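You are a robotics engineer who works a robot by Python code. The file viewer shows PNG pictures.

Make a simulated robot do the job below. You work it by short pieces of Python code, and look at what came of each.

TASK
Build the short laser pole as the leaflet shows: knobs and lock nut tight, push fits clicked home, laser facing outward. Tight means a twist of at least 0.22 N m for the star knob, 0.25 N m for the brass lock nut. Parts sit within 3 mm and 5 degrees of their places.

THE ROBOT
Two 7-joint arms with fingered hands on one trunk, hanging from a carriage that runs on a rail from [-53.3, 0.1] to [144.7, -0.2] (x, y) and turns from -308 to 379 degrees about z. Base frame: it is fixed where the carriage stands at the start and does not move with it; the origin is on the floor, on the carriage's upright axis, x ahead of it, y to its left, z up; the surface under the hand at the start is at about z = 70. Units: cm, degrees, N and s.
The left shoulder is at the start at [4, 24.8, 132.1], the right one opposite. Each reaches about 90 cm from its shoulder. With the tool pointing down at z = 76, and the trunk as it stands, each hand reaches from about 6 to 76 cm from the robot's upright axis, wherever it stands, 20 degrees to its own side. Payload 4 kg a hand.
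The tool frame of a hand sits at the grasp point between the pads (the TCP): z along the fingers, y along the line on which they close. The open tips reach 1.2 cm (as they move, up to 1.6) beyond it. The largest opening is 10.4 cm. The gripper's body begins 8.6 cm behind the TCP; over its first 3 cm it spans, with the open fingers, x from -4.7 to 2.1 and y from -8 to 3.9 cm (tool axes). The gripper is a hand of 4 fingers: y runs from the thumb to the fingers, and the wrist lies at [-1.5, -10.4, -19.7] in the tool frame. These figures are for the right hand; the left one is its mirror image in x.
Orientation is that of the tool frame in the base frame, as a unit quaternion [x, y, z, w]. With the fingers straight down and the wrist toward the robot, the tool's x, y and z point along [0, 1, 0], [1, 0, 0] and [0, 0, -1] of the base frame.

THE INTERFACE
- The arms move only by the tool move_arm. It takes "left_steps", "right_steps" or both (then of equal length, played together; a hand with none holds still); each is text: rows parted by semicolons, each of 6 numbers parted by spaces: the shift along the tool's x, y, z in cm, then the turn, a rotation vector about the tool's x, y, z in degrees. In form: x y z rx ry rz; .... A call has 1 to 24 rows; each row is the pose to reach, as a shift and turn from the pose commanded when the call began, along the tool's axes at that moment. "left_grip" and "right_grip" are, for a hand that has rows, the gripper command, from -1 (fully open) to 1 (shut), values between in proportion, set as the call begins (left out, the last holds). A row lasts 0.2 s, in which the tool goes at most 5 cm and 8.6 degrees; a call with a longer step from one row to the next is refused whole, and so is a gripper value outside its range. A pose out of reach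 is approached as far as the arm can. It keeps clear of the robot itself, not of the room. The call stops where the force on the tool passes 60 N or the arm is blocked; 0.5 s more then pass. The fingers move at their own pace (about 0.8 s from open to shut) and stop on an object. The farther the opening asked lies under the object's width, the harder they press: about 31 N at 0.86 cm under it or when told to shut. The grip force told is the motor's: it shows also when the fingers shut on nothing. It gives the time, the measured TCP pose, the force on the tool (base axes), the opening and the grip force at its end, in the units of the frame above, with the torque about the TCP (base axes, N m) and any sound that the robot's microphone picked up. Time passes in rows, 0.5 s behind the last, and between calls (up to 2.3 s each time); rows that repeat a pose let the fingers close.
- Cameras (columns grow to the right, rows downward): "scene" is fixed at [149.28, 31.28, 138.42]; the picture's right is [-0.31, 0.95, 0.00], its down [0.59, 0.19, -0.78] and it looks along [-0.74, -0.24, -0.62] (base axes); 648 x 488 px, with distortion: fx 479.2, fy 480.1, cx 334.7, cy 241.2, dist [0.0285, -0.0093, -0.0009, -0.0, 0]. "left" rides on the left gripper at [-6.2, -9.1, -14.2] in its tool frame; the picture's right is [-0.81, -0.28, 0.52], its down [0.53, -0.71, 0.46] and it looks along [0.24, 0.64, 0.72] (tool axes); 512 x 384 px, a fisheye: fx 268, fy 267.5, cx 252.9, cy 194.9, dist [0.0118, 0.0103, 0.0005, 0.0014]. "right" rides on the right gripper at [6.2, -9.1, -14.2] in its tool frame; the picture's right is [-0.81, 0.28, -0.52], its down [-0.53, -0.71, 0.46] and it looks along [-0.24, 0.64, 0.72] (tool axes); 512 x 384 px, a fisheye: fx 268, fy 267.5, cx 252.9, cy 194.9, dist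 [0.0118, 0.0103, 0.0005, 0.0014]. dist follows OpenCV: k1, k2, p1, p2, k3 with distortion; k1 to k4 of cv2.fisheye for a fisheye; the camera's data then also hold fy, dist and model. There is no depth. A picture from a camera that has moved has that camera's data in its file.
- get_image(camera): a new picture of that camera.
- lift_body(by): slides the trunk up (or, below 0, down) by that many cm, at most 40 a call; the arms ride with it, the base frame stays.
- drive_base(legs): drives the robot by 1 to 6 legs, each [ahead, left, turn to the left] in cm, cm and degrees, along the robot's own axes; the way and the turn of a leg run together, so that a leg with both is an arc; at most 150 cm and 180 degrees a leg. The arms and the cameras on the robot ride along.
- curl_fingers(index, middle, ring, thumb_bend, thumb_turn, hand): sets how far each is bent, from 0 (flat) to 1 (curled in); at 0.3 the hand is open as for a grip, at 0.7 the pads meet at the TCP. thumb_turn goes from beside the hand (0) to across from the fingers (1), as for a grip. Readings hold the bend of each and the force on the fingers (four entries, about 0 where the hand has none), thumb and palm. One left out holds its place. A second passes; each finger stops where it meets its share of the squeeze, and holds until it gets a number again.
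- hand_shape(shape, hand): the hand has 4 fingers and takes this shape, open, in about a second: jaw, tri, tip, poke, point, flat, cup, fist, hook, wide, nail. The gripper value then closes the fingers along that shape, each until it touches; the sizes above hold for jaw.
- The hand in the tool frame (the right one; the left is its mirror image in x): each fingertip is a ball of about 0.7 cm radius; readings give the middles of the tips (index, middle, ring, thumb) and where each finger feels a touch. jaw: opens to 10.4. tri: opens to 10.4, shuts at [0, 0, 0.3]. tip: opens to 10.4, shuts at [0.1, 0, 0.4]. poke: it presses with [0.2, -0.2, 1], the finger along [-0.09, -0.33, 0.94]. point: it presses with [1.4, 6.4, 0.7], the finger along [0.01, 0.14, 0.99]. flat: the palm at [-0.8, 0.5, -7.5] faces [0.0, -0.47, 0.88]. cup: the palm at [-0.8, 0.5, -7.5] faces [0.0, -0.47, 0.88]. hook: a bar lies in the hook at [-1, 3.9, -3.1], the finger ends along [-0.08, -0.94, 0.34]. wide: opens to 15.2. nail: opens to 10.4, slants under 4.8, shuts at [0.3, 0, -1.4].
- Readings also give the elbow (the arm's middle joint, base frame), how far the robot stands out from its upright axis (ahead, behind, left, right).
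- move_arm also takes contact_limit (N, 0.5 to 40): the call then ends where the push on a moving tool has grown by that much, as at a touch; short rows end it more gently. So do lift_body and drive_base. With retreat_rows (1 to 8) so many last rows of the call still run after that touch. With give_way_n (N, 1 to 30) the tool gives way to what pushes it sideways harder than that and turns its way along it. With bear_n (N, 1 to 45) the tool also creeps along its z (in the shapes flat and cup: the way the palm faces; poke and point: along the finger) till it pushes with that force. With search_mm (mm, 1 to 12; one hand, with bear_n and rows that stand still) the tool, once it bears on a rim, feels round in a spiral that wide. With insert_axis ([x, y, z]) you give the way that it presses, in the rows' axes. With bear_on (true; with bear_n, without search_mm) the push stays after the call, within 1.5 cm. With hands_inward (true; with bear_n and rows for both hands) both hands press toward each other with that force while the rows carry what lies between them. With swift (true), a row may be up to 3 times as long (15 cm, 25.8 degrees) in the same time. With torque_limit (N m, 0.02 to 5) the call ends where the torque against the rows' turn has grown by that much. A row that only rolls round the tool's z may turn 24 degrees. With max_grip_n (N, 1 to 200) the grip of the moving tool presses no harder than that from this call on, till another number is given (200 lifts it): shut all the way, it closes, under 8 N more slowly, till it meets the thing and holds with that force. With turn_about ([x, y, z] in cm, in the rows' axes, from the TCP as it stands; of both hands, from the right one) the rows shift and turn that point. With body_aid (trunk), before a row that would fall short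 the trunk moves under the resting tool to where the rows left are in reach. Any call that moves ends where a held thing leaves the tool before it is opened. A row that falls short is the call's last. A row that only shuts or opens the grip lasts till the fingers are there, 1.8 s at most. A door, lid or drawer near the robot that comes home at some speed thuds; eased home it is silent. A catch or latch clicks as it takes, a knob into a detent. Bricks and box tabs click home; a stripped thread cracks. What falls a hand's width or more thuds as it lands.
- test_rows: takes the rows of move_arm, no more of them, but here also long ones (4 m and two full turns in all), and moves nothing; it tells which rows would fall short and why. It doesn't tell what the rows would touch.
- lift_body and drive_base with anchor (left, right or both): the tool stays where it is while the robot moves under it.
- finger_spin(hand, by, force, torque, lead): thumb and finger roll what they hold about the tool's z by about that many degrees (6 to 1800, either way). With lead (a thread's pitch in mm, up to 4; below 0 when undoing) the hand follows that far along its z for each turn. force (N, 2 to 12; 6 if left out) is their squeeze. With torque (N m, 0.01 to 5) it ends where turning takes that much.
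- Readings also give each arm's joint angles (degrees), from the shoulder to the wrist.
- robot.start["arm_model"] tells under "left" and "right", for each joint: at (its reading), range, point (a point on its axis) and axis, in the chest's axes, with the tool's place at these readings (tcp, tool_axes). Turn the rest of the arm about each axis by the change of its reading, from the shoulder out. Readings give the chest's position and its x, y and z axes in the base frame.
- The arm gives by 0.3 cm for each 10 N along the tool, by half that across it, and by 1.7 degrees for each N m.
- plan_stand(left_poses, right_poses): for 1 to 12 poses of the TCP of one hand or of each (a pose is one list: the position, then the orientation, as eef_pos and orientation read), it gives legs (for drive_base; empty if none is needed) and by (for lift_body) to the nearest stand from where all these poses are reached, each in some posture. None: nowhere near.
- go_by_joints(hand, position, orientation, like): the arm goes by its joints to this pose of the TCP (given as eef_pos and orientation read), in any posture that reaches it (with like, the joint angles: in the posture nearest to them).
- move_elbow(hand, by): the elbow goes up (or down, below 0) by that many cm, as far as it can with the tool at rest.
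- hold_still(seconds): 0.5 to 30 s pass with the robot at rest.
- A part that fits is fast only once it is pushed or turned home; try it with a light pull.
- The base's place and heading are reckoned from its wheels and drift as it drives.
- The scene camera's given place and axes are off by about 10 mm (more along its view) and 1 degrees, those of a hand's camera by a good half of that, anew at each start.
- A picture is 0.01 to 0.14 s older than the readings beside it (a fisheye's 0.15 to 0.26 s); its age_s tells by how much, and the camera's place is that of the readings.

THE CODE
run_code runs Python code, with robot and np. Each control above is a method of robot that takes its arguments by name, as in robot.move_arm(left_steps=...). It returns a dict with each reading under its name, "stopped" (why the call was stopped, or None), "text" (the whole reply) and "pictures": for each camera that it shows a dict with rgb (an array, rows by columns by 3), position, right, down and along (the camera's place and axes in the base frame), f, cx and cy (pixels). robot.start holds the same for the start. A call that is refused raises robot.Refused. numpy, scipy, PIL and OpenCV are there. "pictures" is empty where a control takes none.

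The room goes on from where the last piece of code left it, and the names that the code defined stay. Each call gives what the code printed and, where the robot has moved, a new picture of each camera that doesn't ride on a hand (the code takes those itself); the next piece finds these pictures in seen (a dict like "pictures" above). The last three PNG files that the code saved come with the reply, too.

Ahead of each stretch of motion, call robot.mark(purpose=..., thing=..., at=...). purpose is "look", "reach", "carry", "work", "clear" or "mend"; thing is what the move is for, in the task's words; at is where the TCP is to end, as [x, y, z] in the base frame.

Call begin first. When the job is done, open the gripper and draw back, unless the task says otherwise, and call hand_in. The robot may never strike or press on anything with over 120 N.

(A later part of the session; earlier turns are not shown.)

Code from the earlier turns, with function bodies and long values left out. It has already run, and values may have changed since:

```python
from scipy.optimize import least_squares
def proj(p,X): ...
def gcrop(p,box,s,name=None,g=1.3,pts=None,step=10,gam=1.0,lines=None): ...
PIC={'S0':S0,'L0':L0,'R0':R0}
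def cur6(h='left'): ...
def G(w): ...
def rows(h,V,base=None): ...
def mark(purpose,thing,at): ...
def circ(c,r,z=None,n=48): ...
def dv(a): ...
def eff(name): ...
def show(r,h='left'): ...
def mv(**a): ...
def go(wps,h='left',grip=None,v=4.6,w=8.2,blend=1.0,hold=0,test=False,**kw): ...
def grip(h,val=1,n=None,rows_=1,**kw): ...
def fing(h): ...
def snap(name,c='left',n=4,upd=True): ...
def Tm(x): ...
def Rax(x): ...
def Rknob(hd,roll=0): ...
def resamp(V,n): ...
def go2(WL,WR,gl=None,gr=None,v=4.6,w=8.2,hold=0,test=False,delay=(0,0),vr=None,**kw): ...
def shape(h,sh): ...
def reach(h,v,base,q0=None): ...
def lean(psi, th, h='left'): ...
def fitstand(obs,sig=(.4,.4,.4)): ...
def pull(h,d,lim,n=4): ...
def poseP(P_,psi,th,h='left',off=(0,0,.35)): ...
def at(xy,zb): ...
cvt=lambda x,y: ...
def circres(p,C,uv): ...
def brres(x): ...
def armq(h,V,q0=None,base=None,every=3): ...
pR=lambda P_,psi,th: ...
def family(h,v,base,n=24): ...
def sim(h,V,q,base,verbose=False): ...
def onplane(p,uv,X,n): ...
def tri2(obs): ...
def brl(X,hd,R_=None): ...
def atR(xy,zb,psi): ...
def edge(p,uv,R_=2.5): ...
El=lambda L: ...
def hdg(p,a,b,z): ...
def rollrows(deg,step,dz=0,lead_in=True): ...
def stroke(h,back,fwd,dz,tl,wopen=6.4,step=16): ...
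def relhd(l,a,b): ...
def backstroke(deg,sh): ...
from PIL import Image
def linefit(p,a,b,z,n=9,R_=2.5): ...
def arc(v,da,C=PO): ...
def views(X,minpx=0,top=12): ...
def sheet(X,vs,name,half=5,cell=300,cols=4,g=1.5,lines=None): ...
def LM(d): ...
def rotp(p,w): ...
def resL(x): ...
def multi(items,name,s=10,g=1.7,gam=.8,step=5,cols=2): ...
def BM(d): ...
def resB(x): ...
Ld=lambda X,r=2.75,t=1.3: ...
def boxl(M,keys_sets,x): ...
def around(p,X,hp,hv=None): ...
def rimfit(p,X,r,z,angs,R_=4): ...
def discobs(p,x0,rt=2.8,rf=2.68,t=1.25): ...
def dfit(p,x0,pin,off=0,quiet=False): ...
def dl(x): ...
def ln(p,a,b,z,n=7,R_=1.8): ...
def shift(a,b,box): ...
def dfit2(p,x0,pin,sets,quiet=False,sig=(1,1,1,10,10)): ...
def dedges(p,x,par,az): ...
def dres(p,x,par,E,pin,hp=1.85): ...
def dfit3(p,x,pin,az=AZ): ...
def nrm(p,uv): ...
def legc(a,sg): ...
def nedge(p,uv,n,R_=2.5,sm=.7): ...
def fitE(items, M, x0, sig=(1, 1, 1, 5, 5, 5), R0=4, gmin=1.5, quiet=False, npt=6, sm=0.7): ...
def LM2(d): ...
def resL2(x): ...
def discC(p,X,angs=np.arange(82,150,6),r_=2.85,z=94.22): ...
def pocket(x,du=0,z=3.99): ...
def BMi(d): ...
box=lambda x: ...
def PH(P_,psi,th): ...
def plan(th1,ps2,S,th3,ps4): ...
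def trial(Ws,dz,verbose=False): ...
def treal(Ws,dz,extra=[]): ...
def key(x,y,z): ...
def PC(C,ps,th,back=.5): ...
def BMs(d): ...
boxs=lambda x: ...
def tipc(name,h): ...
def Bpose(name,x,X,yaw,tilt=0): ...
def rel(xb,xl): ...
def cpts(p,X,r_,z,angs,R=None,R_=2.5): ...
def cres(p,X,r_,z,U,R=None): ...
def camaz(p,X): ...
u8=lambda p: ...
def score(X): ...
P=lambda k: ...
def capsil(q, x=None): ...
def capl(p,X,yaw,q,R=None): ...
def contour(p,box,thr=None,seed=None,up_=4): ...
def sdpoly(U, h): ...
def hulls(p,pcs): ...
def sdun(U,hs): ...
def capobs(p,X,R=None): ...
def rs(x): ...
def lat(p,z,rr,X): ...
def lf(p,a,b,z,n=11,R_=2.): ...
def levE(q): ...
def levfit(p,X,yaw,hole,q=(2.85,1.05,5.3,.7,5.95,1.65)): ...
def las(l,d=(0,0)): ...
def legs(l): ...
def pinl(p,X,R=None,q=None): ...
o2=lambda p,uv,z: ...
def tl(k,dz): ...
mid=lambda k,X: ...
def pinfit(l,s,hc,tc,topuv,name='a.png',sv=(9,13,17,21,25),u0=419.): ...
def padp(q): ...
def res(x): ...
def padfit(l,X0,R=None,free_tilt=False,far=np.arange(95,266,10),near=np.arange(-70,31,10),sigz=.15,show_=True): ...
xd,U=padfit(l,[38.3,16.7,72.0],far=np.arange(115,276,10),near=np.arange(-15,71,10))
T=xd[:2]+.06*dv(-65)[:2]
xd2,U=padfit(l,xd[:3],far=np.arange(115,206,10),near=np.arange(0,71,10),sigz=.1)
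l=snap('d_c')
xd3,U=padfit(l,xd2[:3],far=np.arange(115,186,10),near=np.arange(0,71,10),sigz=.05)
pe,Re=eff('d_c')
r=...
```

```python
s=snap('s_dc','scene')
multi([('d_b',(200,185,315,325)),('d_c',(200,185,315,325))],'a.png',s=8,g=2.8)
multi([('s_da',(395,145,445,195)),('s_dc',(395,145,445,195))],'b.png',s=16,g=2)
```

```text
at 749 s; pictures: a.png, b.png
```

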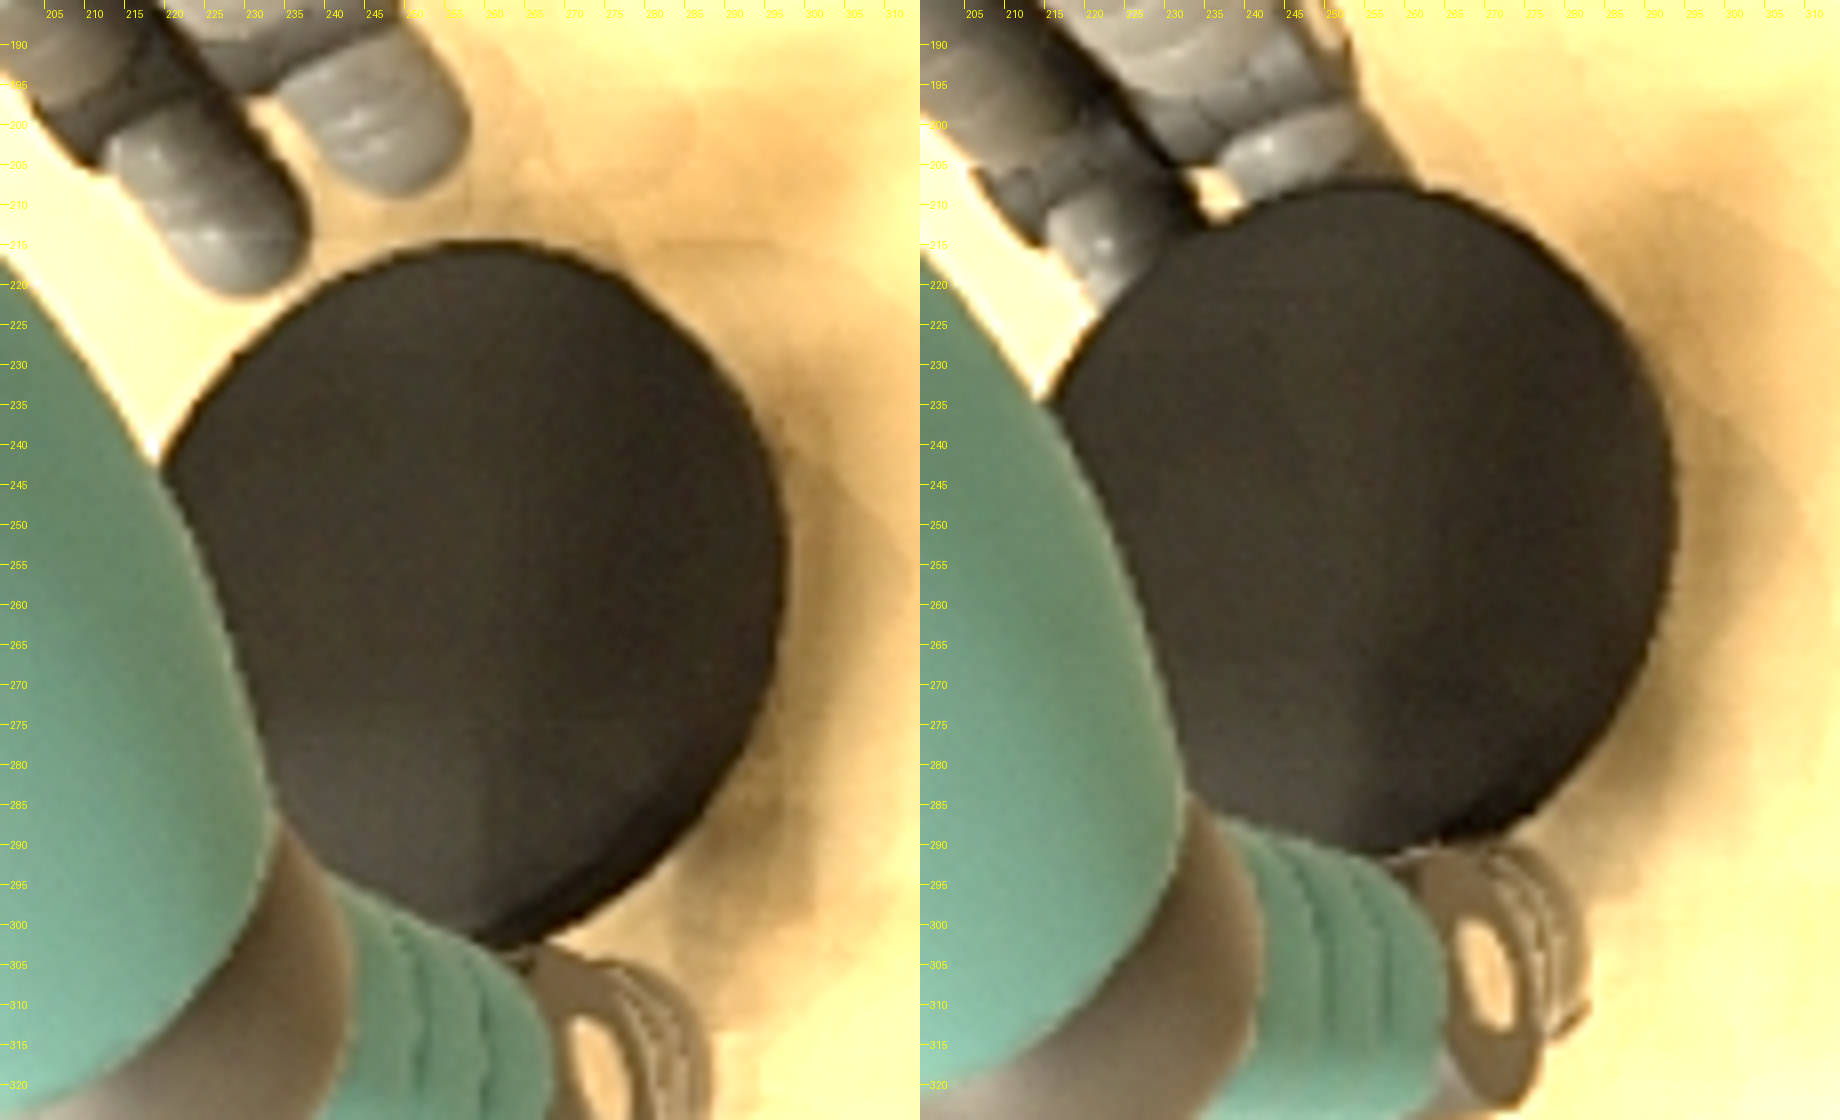

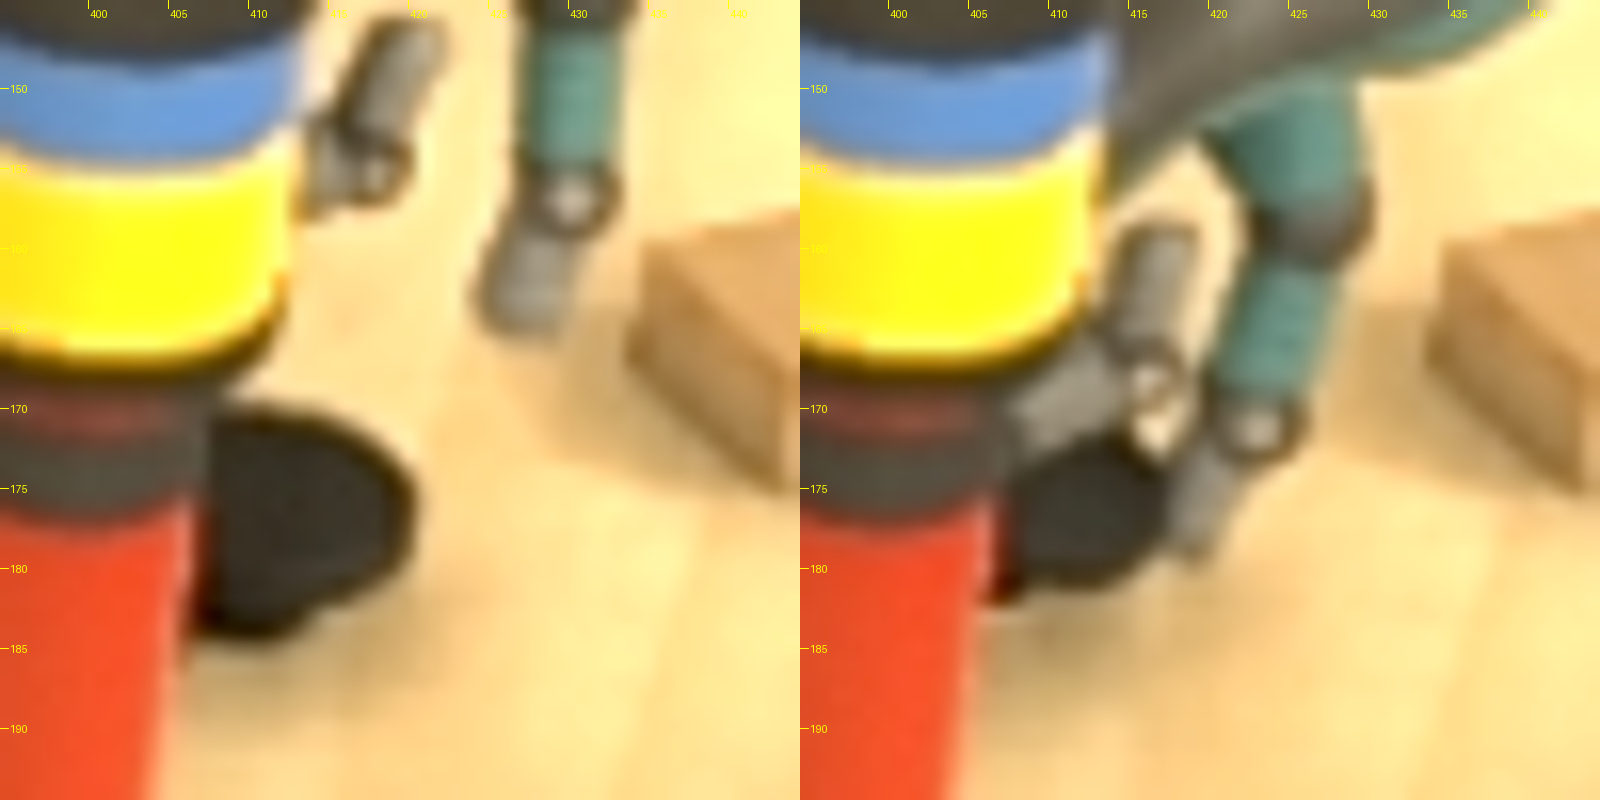

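```python
def outl(p,c0,angs,r0,R_=6):
    U=[]
    for a in np.radians(angs):
        n=np.array([np.cos(a),np.sin(a)]); U.append(nedge(p,np.array(c0)+n*r0,n,R_)[0])
    return np.array(U)
lb=P('d_b'); la=P('d_a'); lc=P('d_c')
Ua=outl(la,(274,270),np.r_[np.arange(-215,71,8)],36.5,4); Ub=outl(lb,(256,258),np.r_[np.arange(-152,73,8)],42.5,5); Uc=outl(lc,(252,250),np.r_[np.arange(-155,-143,5),np.arange(-108,-112,-3),np.arange(-72,62,7)],42,4)
def padpc(q): 
    r_,th,ch,rb,H=q; return [np.r_[circ([0,0,0],r_-ch,n=72),circ([0,0,-ch],r_,n=72),circ([0,0,-th],r_,n=72)],np.r_[circ([0,0,-th],rb),circ([0,0,-H],rb)]]
def padsd(p,x,q,U): R=Rax(x); return sdun(U,hulls(p,[x[:3]+R.apply(pc) for pc in padpc(q)]))
# dims from the two table views (same place, each with its own small camera shift)
def res(y):
    q=(y[0],y[1],.06,1.45,2.0); return np.r_[padsd(la,np.r_[y[2:5],0,0],q,Ua)/.3,padsd(lb,np.r_[y[5:8],0,0],q,Ub)/.3,(y[4]-72)/.15,(y[7]-y[4])/.08,(y[0]-2.8)/.05]
o=least_squares(res,[2.8,.85,38.5,16.65,72,38.67,16.67,72],loss='soft_l1',x_scale=.1); print(o.x.round(2),np.sqrt(np.diag(np.linalg.inv(o.jac.T@o.jac)))); qD=(o.x[0],o.x[1],.06,1.45,2.0); xb_=o.x[5:8]
o=least_squares(lambda x:np.r_[padsd(lc,x,qD,Uc)/.3,x[3:]/30],np.r_[38.7,16.5,72.5,-5,0],loss='soft_l1',x_scale=[.1,.1,.1,2,2]); xc_=o.x; print(xc_.round(2),np.sqrt(np.diag(np.linalg.inv(o.jac.T@o.jac))),(o.fun*.3).round(1))
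pe,Re=eff('d_c'); tips=pe+Re.apply(np.array(PIC['d_c']['r']['left_fingertips'])[[0,1,3]]); tl_=Rax(xc_).inv().apply(tips-xc_[:3]); print('tips in pad frame r,z',np.c_[np.linalg.norm(tl_[:,:2],axis=1),tl_[:,2]])
L=hulls(lc,[xc_[:3]+Rax(xc_).apply(pc) for pc in padpc(qD)])+[proj(lc,xc_[:3]+Rax(xc_).apply(circ([0,0,0],2.75)))]
a=gcrop(lc,(200,185,315,325),7,None,g=2.8,gam=.9,step=5,pts=Uc,lines=L+[proj(lc,t) for t in tipc('d_c','left')]); b=gcrop(s,(395,155,435,195),20,None,g=2,step=5,lines=hulls(s,[xc_[:3]+Rax(xc_).apply(pc) for pc in padpc(qD)]))
im=Image.new('RGB',(1620,980)); im.paste(a,(0,0)); im.paste(b,(812,0)); im.save('a.png')
```

```text
[ 2.81  0.81 38.45 16.71 72.07 38.53 16.82 72.22] [0.03 0.05 0.08 0.04 0.15 0.08 0.05 0.12]
[38.8  16.3  72.28 -2.26 -3.81] [0.06 0.05 0.13 1.23 0.9 ] [-0.1  0.   0.1 -0.1  0.  -0.1 -0.2  0.   0.1  0.1 -0.  -0.1  0.1  0.1  0.1  0.  -0.2  0.2 -0.1 -0.  -0.2  0.   0.1  0.2 -0.1 -0.  -0. ]
tips in pad frame r,z [[ 2.6  -0.9 ]
 [ 2.37 -0.86]
 [ 2.95 -0.39]]
at 749 s; pictures: a.png
```

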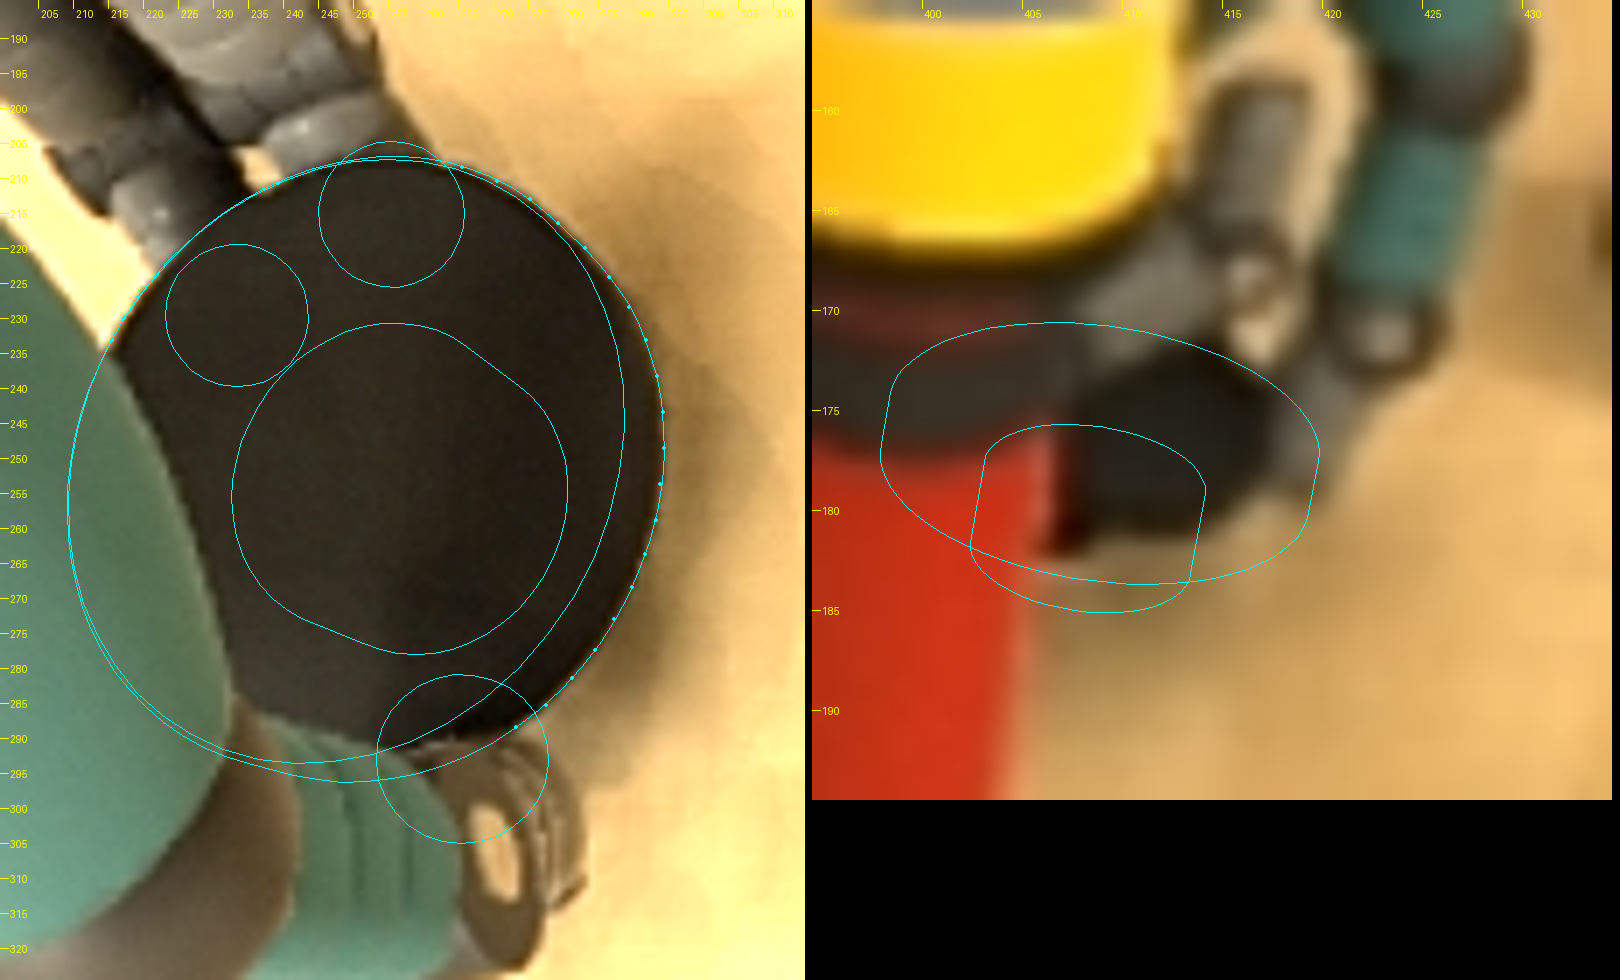

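```python
c=cur6('left'); v=c+np.array([.1,0,.25,0,0,0]); mark('mend','black pad',v)
r=mv(left_steps=rows('left',[c,c,v,v,v]),left_grip=G(6.6)); show(r,'left'); fing('left')
l=snap('d_e'); s=snap('s_de','scene')
Ue=outl(l,(256,258),np.r_[np.arange(-152,73,8)],42.5,6)
o=least_squares(lambda x:np.r_[padsd(l,np.r_[x,0,0],qD,Ue)/.3],np.r_[38.6,16.7,72.15],loss='soft_l1',x_scale=.1); xe=o.x; pe,Re=eff('d_e'); print(xe,np.sqrt(np.diag(np.linalg.inv(o.jac.T@o.jac))),(o.fun*.3).round(1),'tool',Re.inv().apply(xe-pe))
a=gcrop(l,(200,185,315,325),7,None,g=2.8,gam=.9,step=5,pts=Ue,lines=hulls(l,[xe+pc for pc in padpc(qD)])+[proj(l,circ(xe,2.75))]+[proj(l,t) for t in tipc('d_e','left')]); b=gcrop(s,(395,155,435,195),20,None,g=2,step=5)
im=Image.new('RGB',(1620,980)); im.paste(a,(0,0)); im.paste(b,(812,0)); im.save('a.png')
```

```text
t 751.1 stop: None | est [ 38.67  16.48  72.17 -64.79  -0.02   0.04] meas [ 38.61  16.31  72.03 -64.8   -0.03   0.11] F [0.1, -0.36, 0.17] T [-0.01, 0.0, 0.03] w 6.42 gf 0.0
   tips [[-0.93, 3.95, 0.43], [0.75, 3.98, 0.33], [2.55, -0.7, -5.58], [0.06, -4.12, 0.31]] ff [0.2, 0.0, 0.0, 0.0, 0.0, 0.0] touch None
[38.16 17.15 73.64] [0.03 0.03 0.06] [-1.4  2.3 -0.4 -9.5 -0.1  0.7  1.5 -1.6  1.1  1.2 -5.3 -7.   3.7  4.2  2.2 -0.2 -2.4 -4.3 -5.1  1.1 -4.4  7.7 -2.   0.1  0.9  5.5 -7.3  3.1 -0.2] tool [-0.17 -0.81 -1.47]
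at 751 s; pictures: scene, a.png
```

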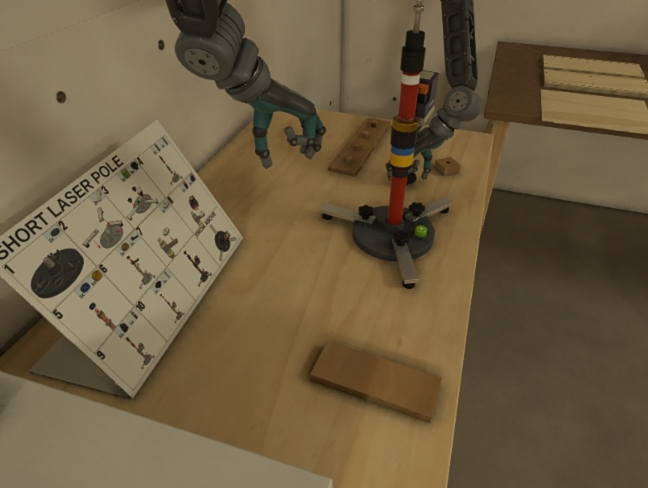

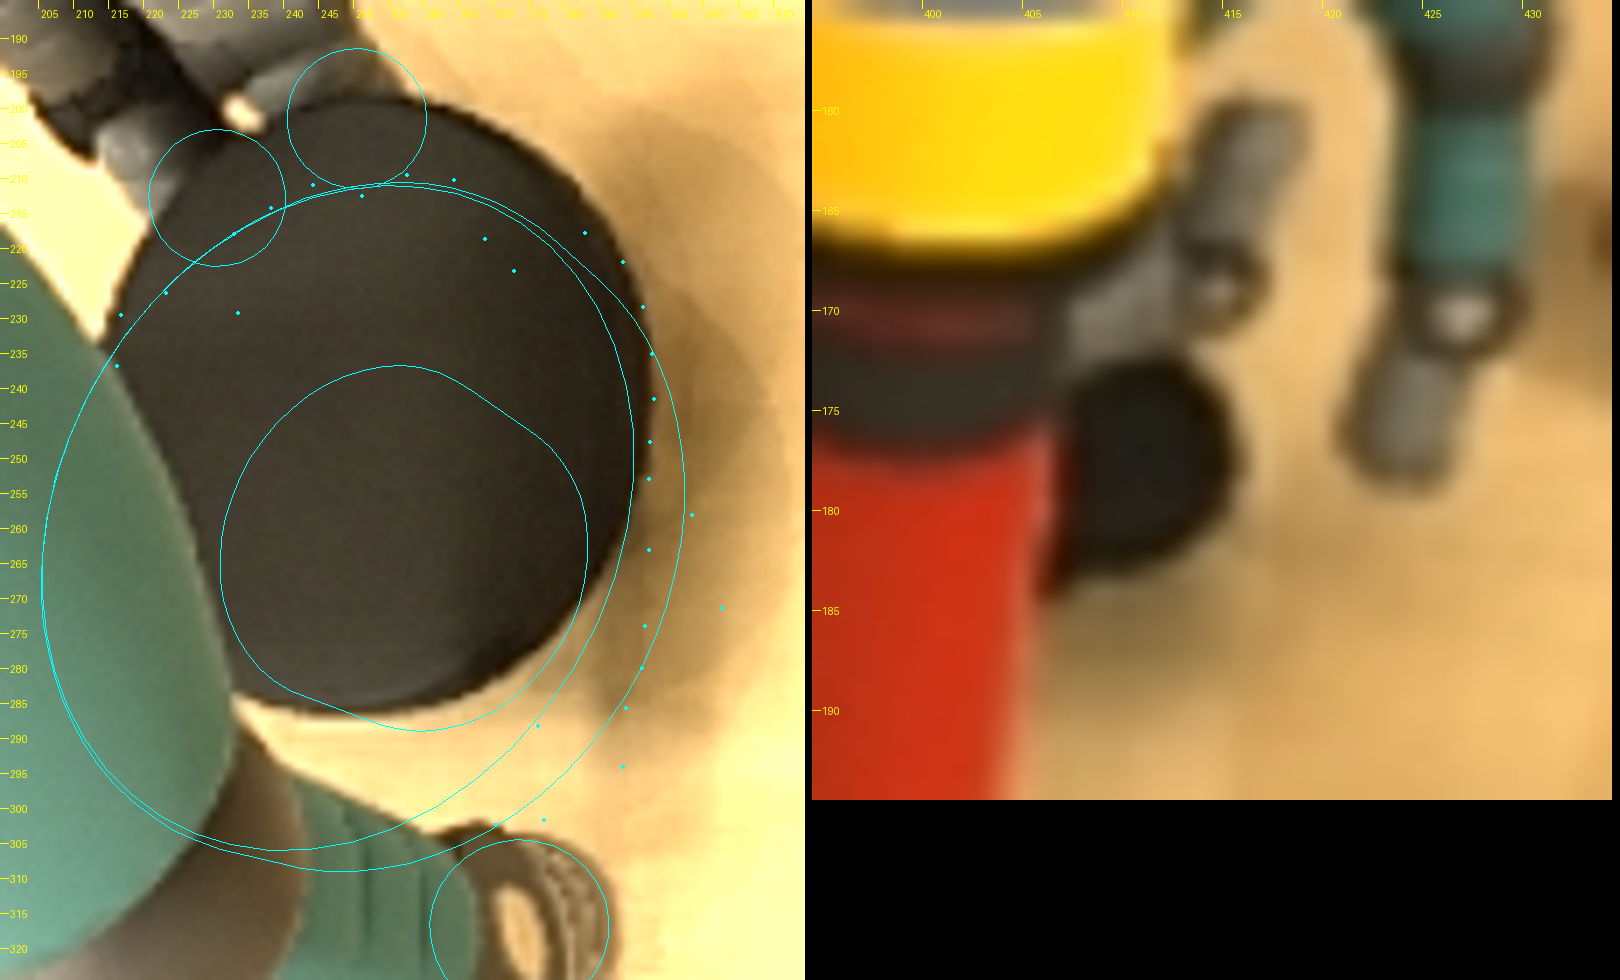

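```python
Ue=outl(l,(252,243),np.r_[-165,-158,-150,np.arange(-75,112,7)],42,6)
def res(x):
    R=Rax(x); low=(x[:3]+R.apply(circ([0,0,-2.1],1.45)))[:,2].min()
    return np.r_[padsd(l,x,qD,Ue)/.3,(low-70.05)/.1,x[3:]/30]
o=least_squares(res,np.r_[39.2,15.6,72.4,-5,-3],loss='soft_l1',x_scale=[.1,.1,.1,2,2]); xe=o.x; print(xe.round(2),np.sqrt(np.diag(np.linalg.inv(o.jac.T@o.jac))),(o.fun*.3).round(1))
pe,Re=eff('d_e'); tips=pe+Re.apply(np.array(PIC['d_e']['r']['left_fingertips'])[[0,1,3]]); tl_=Rax(xe).inv().apply(tips-xe[:3]); print('tips r,z',np.c_[np.linalg.norm(tl_[:,:2],axis=1),tl_[:,2]],'tool',Re.inv().apply(xe[:3]-pe),pe)
Wp=[xe[:3]+Rax(xe).apply(pc) for pc in padpc(qD)]
a=gcrop(l,(200,185,315,325),7,None,g=2.8,gam=.9,step=5,pts=Ue,lines=hulls(l,Wp)+[proj(l,xe[:3]+Rax(xe).apply(circ([0,0,0],2.75)))]); b=gcrop(s,(395,155,435,195),20,None,g=2,step=5,lines=hulls(s,Wp))
b2=gcrop(P('s_da'),(395,155,435,195),10,None,g=2,step=5,lines=hulls(s,[xb_+pc for pc in padpc(qD)]))
im=Image.new('RGB',(1620,1210)); im.paste(a,(0,0)); im.paste(b,(812,0)); im.paste(b2,(812,805)); im.save('a.png')
```

```text
[ 38.96  15.78  72.51 -11.41   1.61] [0.02 0.01 0.04 0.95 0.56] [-0.2  0.   0.2 -0.   0.2  0.  -0.1  0.   0.1 -0.1  0.  -0.   0.1 -0.1 -0.1  0.4 -0.  -0.  -0.1  0.1 -0.1  0.1 -0.1 -0.   0.  -0.1  0.2  0.3  0.1 -0.2  0.3
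 -0.1  0. ]
tips r,z [[ 3.1  -1.39]
 [ 3.18 -1.11]
 [ 4.93  0.19]] tool [-0.02  0.77 -0.34] [38.65 16.49 72.16]
at 751 s; pictures: a.png
```

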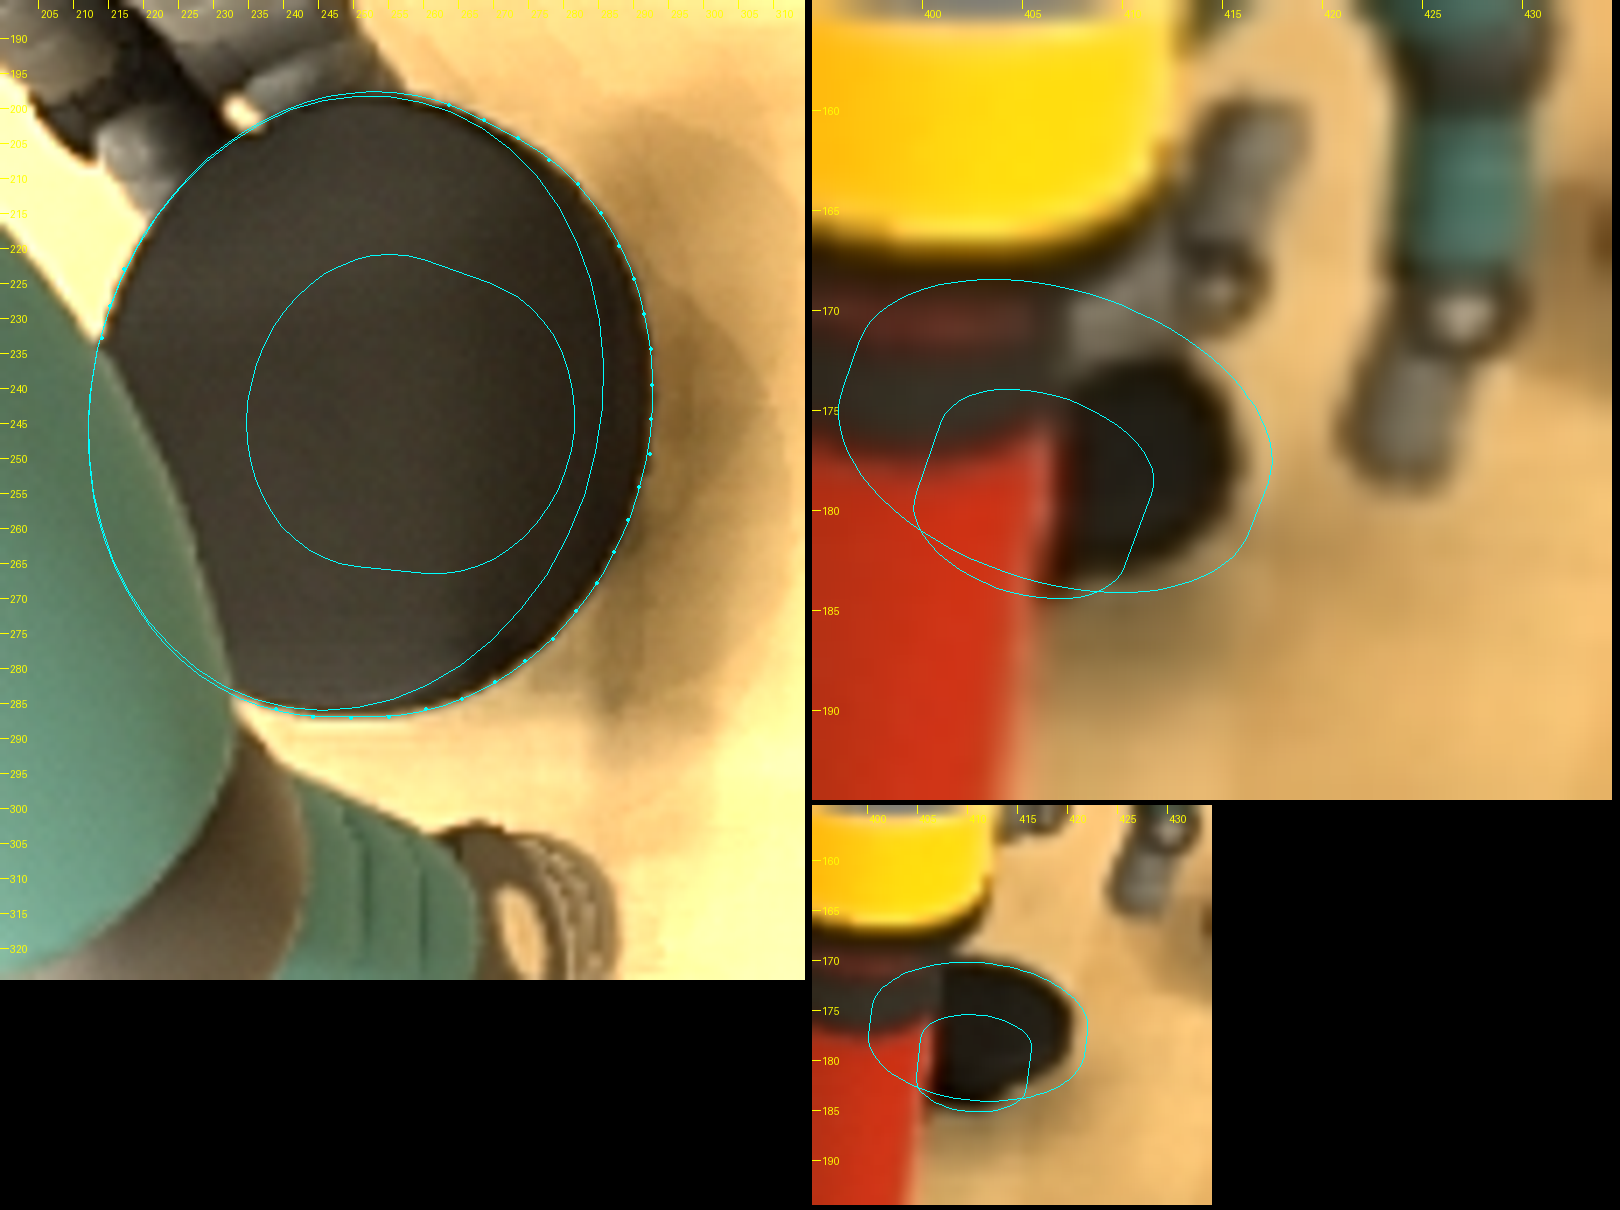

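```python
c=cur6('left'); y_=np.r_[dv(-65)[:2],0,0,0,0]; z_=np.array([0,0,1.,0,0,0])
V=[c-.55*z_+.1*y_,c-.6*z_+.6*y_,c-.5*z_+1.2*y_,c+.05*z_+1.3*y_,c+.05*z_+1.3*y_,c+.05*z_+1.3*y_]
mark('mend','black pad',V[-1])
r=mv(left_steps=rows('left',V),left_grip=G(7.4)); show(r,'left'); fing('left')
l=snap('d_f'); s=snap('s_df','scene')
gcrop(l,(195,180,320,330),7,'a.png',g=2.8,gam=.9,step=5)
```

```text
t 752.5 stop: None | est [ 39.19  15.27  72.21 -64.78  -0.02   0.08] meas [ 39.13  15.08  72.21 -64.8   -0.05   0.22] F [0.28, 0.06, 0.12] T [-0.01, -0.02, 0.01] w 7.26 gf 0.1
   tips [[-0.91, 4.38, 0.41], [0.8, 4.4, 0.38], [2.55, -0.7, -5.58], [0.09, -4.45, 0.32]] ff [0.1, 0.0, 0.0, 0.0, 0.1, 0.0] touch None
at 752 s; pictures: scene, a.png
```

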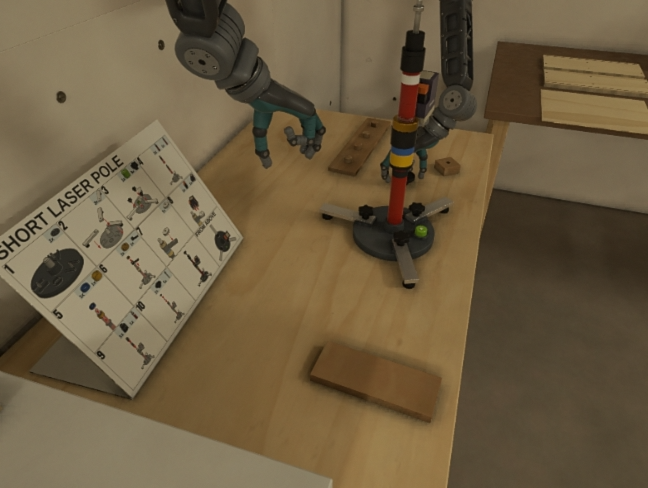

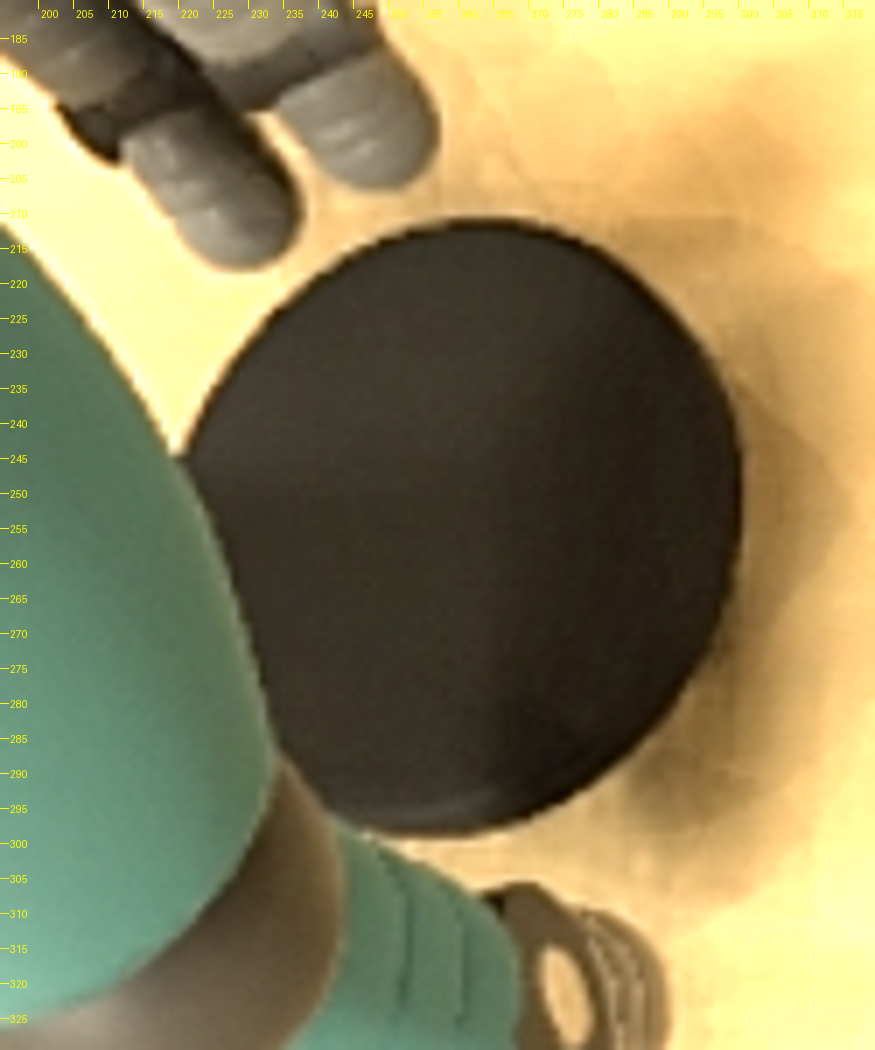

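```python
Uf=outl(l,(258.5,255),np.r_[np.arange(-160,103,7)],43,5)
def res(y):
    q=(y[0],y[1],.06,1.45,2.0); return np.r_[padsd(la,np.r_[y[2:5],0,0],q,Ua)/.3,padsd(lb,np.r_[y[5:8],0,0],q,Ub)/.3,padsd(l,np.r_[y[8:11],0,0],q,Uf)/.3,(y[4]-y[7])/.1,(y[7]-y[10])/.1,(y[7]-72.15)/.2]
o=least_squares(res,[2.8,.85,38.5,16.65,72,38.67,16.67,72,39.2,15.2,72.1],loss='soft_l1',x_scale=.1); print(o.x.round(2),np.sqrt(np.diag(np.linalg.inv(o.jac.T@o.jac))))
xf=o.x[8:11]; qD=(o.x[0],o.x[1],.06,1.4,2.2); pe,Re=eff('d_f'); print('tool',Re.inv().apply(xf-pe),pe,'before',eff('d_b')[1].inv().apply(o.x[5:8]-eff('d_b')[0]))
gcrop(l,(195,180,320,330),7,'a.png',g=3.2,gam=.9,step=5,pts=Uf,lines=[proj(l,circ(xf,qD[0]-.06)),proj(l,circ(xf,qD[0],xf[2]-qD[1]))])
```

```text
[ 2.8   0.8  38.43 16.72 72.12 38.5  16.84 72.26 39.05 15.19 72.27] [0.05 0.03 0.16 0.08 0.3  0.15 0.08 0.23 0.15 0.09 0.24]
tool [-0.14  0.02 -0.06] [39.17 15.27 72.22] before [ 0.07 -0.31 -0.33]
at 752 s; pictures: a.png
```

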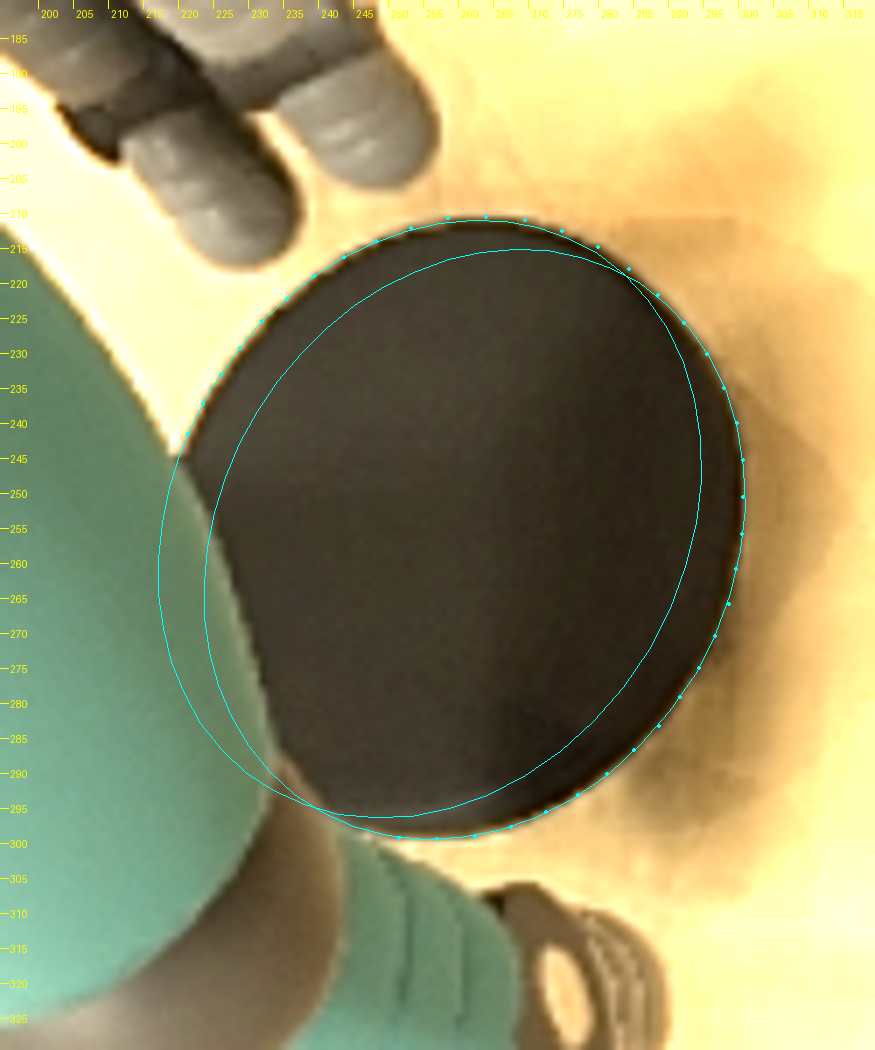

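```python
r=grip('left',1,10,1)
l=snap('d_g'); s=snap('s_dg','scene')
Ug=outl(l,(257.5,255),np.r_[np.arange(-160,-130,7),np.arange(-80,62,7)],43,5)
o=least_squares(lambda x:np.r_[padsd(l,x,qD,Ug)/.3,x[3:]/30],np.r_[xf,0,0],loss='soft_l1',x_scale=[.1,.1,.1,2,2]); xg=o.x; pe,Re=eff('d_g'); print(xg.round(2),np.sqrt(np.diag(np.linalg.inv(o.jac.T@o.jac))),(o.fun*.3).round(1),Re.inv().apply(xg[:3]-pe))
multi([('d_f',(200,185,315,325)),('d_g',(200,185,315,325))],'a.png',s=8,g=2.8)
```

```text
t 753.8 stop: None | est [ 39.16  15.25  72.22 -64.77  -0.02   0.1 ] meas [ 39.14  15.11  72.23 -64.8   -0.05   0.22] F [-0.18, -0.27, 0.04] T [0.03, -0.03, -0.02] w 5.1 gf 8.5
   tips [[-0.94, 3.14, 0.34], [0.82, 2.82, 0.29], [2.55, -0.7, -5.58], [0.02, -3.7, 0.31]] ff [0.0, 1.4, 0.1, 0.0, 1.3, 0.1] touch [None, [0.64, 2.24, 0.5], None, [0.05, -3.04, 0.4]]
[38.58 15.58 73.13  7.88 -1.26] [0.14 0.13 0.34 2.32 1.28] [ 2.4  8.4 -0.9 -0.4 -0.2  0.4  0.1 -0.  -0.1 -0.5 -0.3  0.4  0.5 -0.  -0.1  0.  -0.2 -0.   0.2 -0.   0.1  0.1  0.3 -0.  -0.  -0.3  0.1 -0. ] [-0.38 -0.54 -0.9 ]
at 754 s; pictures: scene, a.png
```

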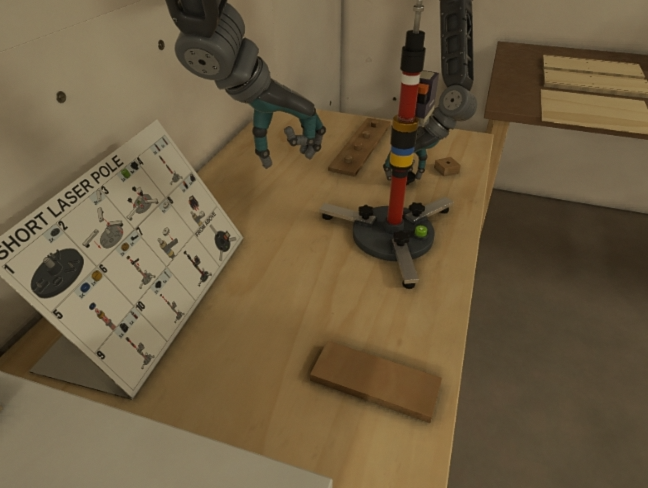

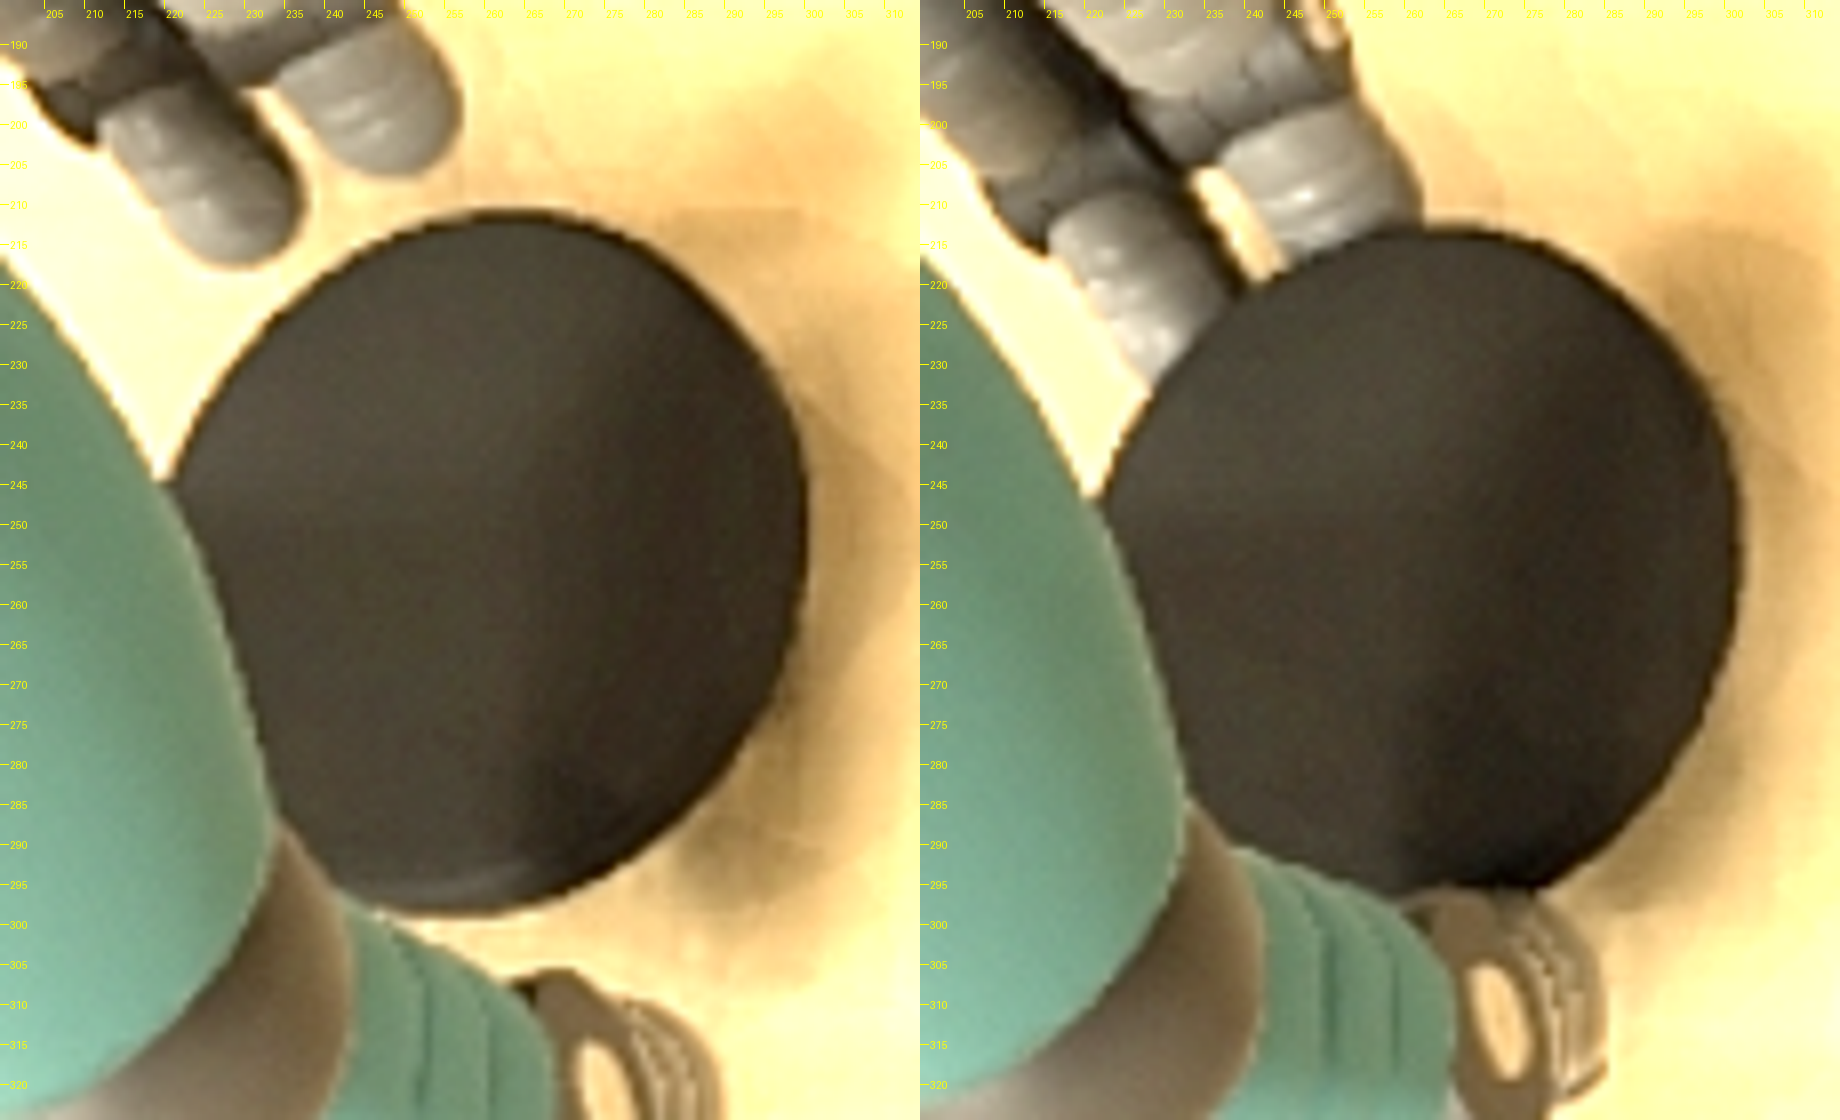

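```python
c=cur6('left'); mark('carry','black pad',[61.45,17.3,121])
r=mv(left_steps=rows('left',[c+np.array([0,0,z,0,0,0]) for z in(0,0,.4,1.,1.5,1.5)])); show(r,'left'); fing('left')
l=snap('d_h'); s=snap('s_dh','scene')
multi([('d_g',(200,185,315,325)),('d_h',(200,185,315,325))],'a.png',s=8,g=2.8)
multi([('s_df',(385,145,435,195)),('s_dh',(385,145,435,195))],'b.png',s=16,g=2)
```

```text
t 755.1 stop: None | est [ 39.13  15.24  73.71 -64.76  -0.03   0.12] meas [ 39.05  15.17  73.66 -64.69  -0.05   0.22] F [-0.1, 0.2, -0.4] T [-0.03, -0.04, -0.02] w 4.76 gf 9.7
   tips [[-0.9, 2.99, 0.36], [0.89, 2.9, 0.39], [2.49, -0.59, -6.58], [0.04, -3.34, 0.26]] ff [4.6, 4.8, 0.0, 0.0, 9.6, 0.1] touch [[-0.81, 2.61, 0.52], [0.72, 2.49, 0.53], None, [0.06, -2.93, 0.36]]
at 755 s; pictures: scene, a.png, b.png
```

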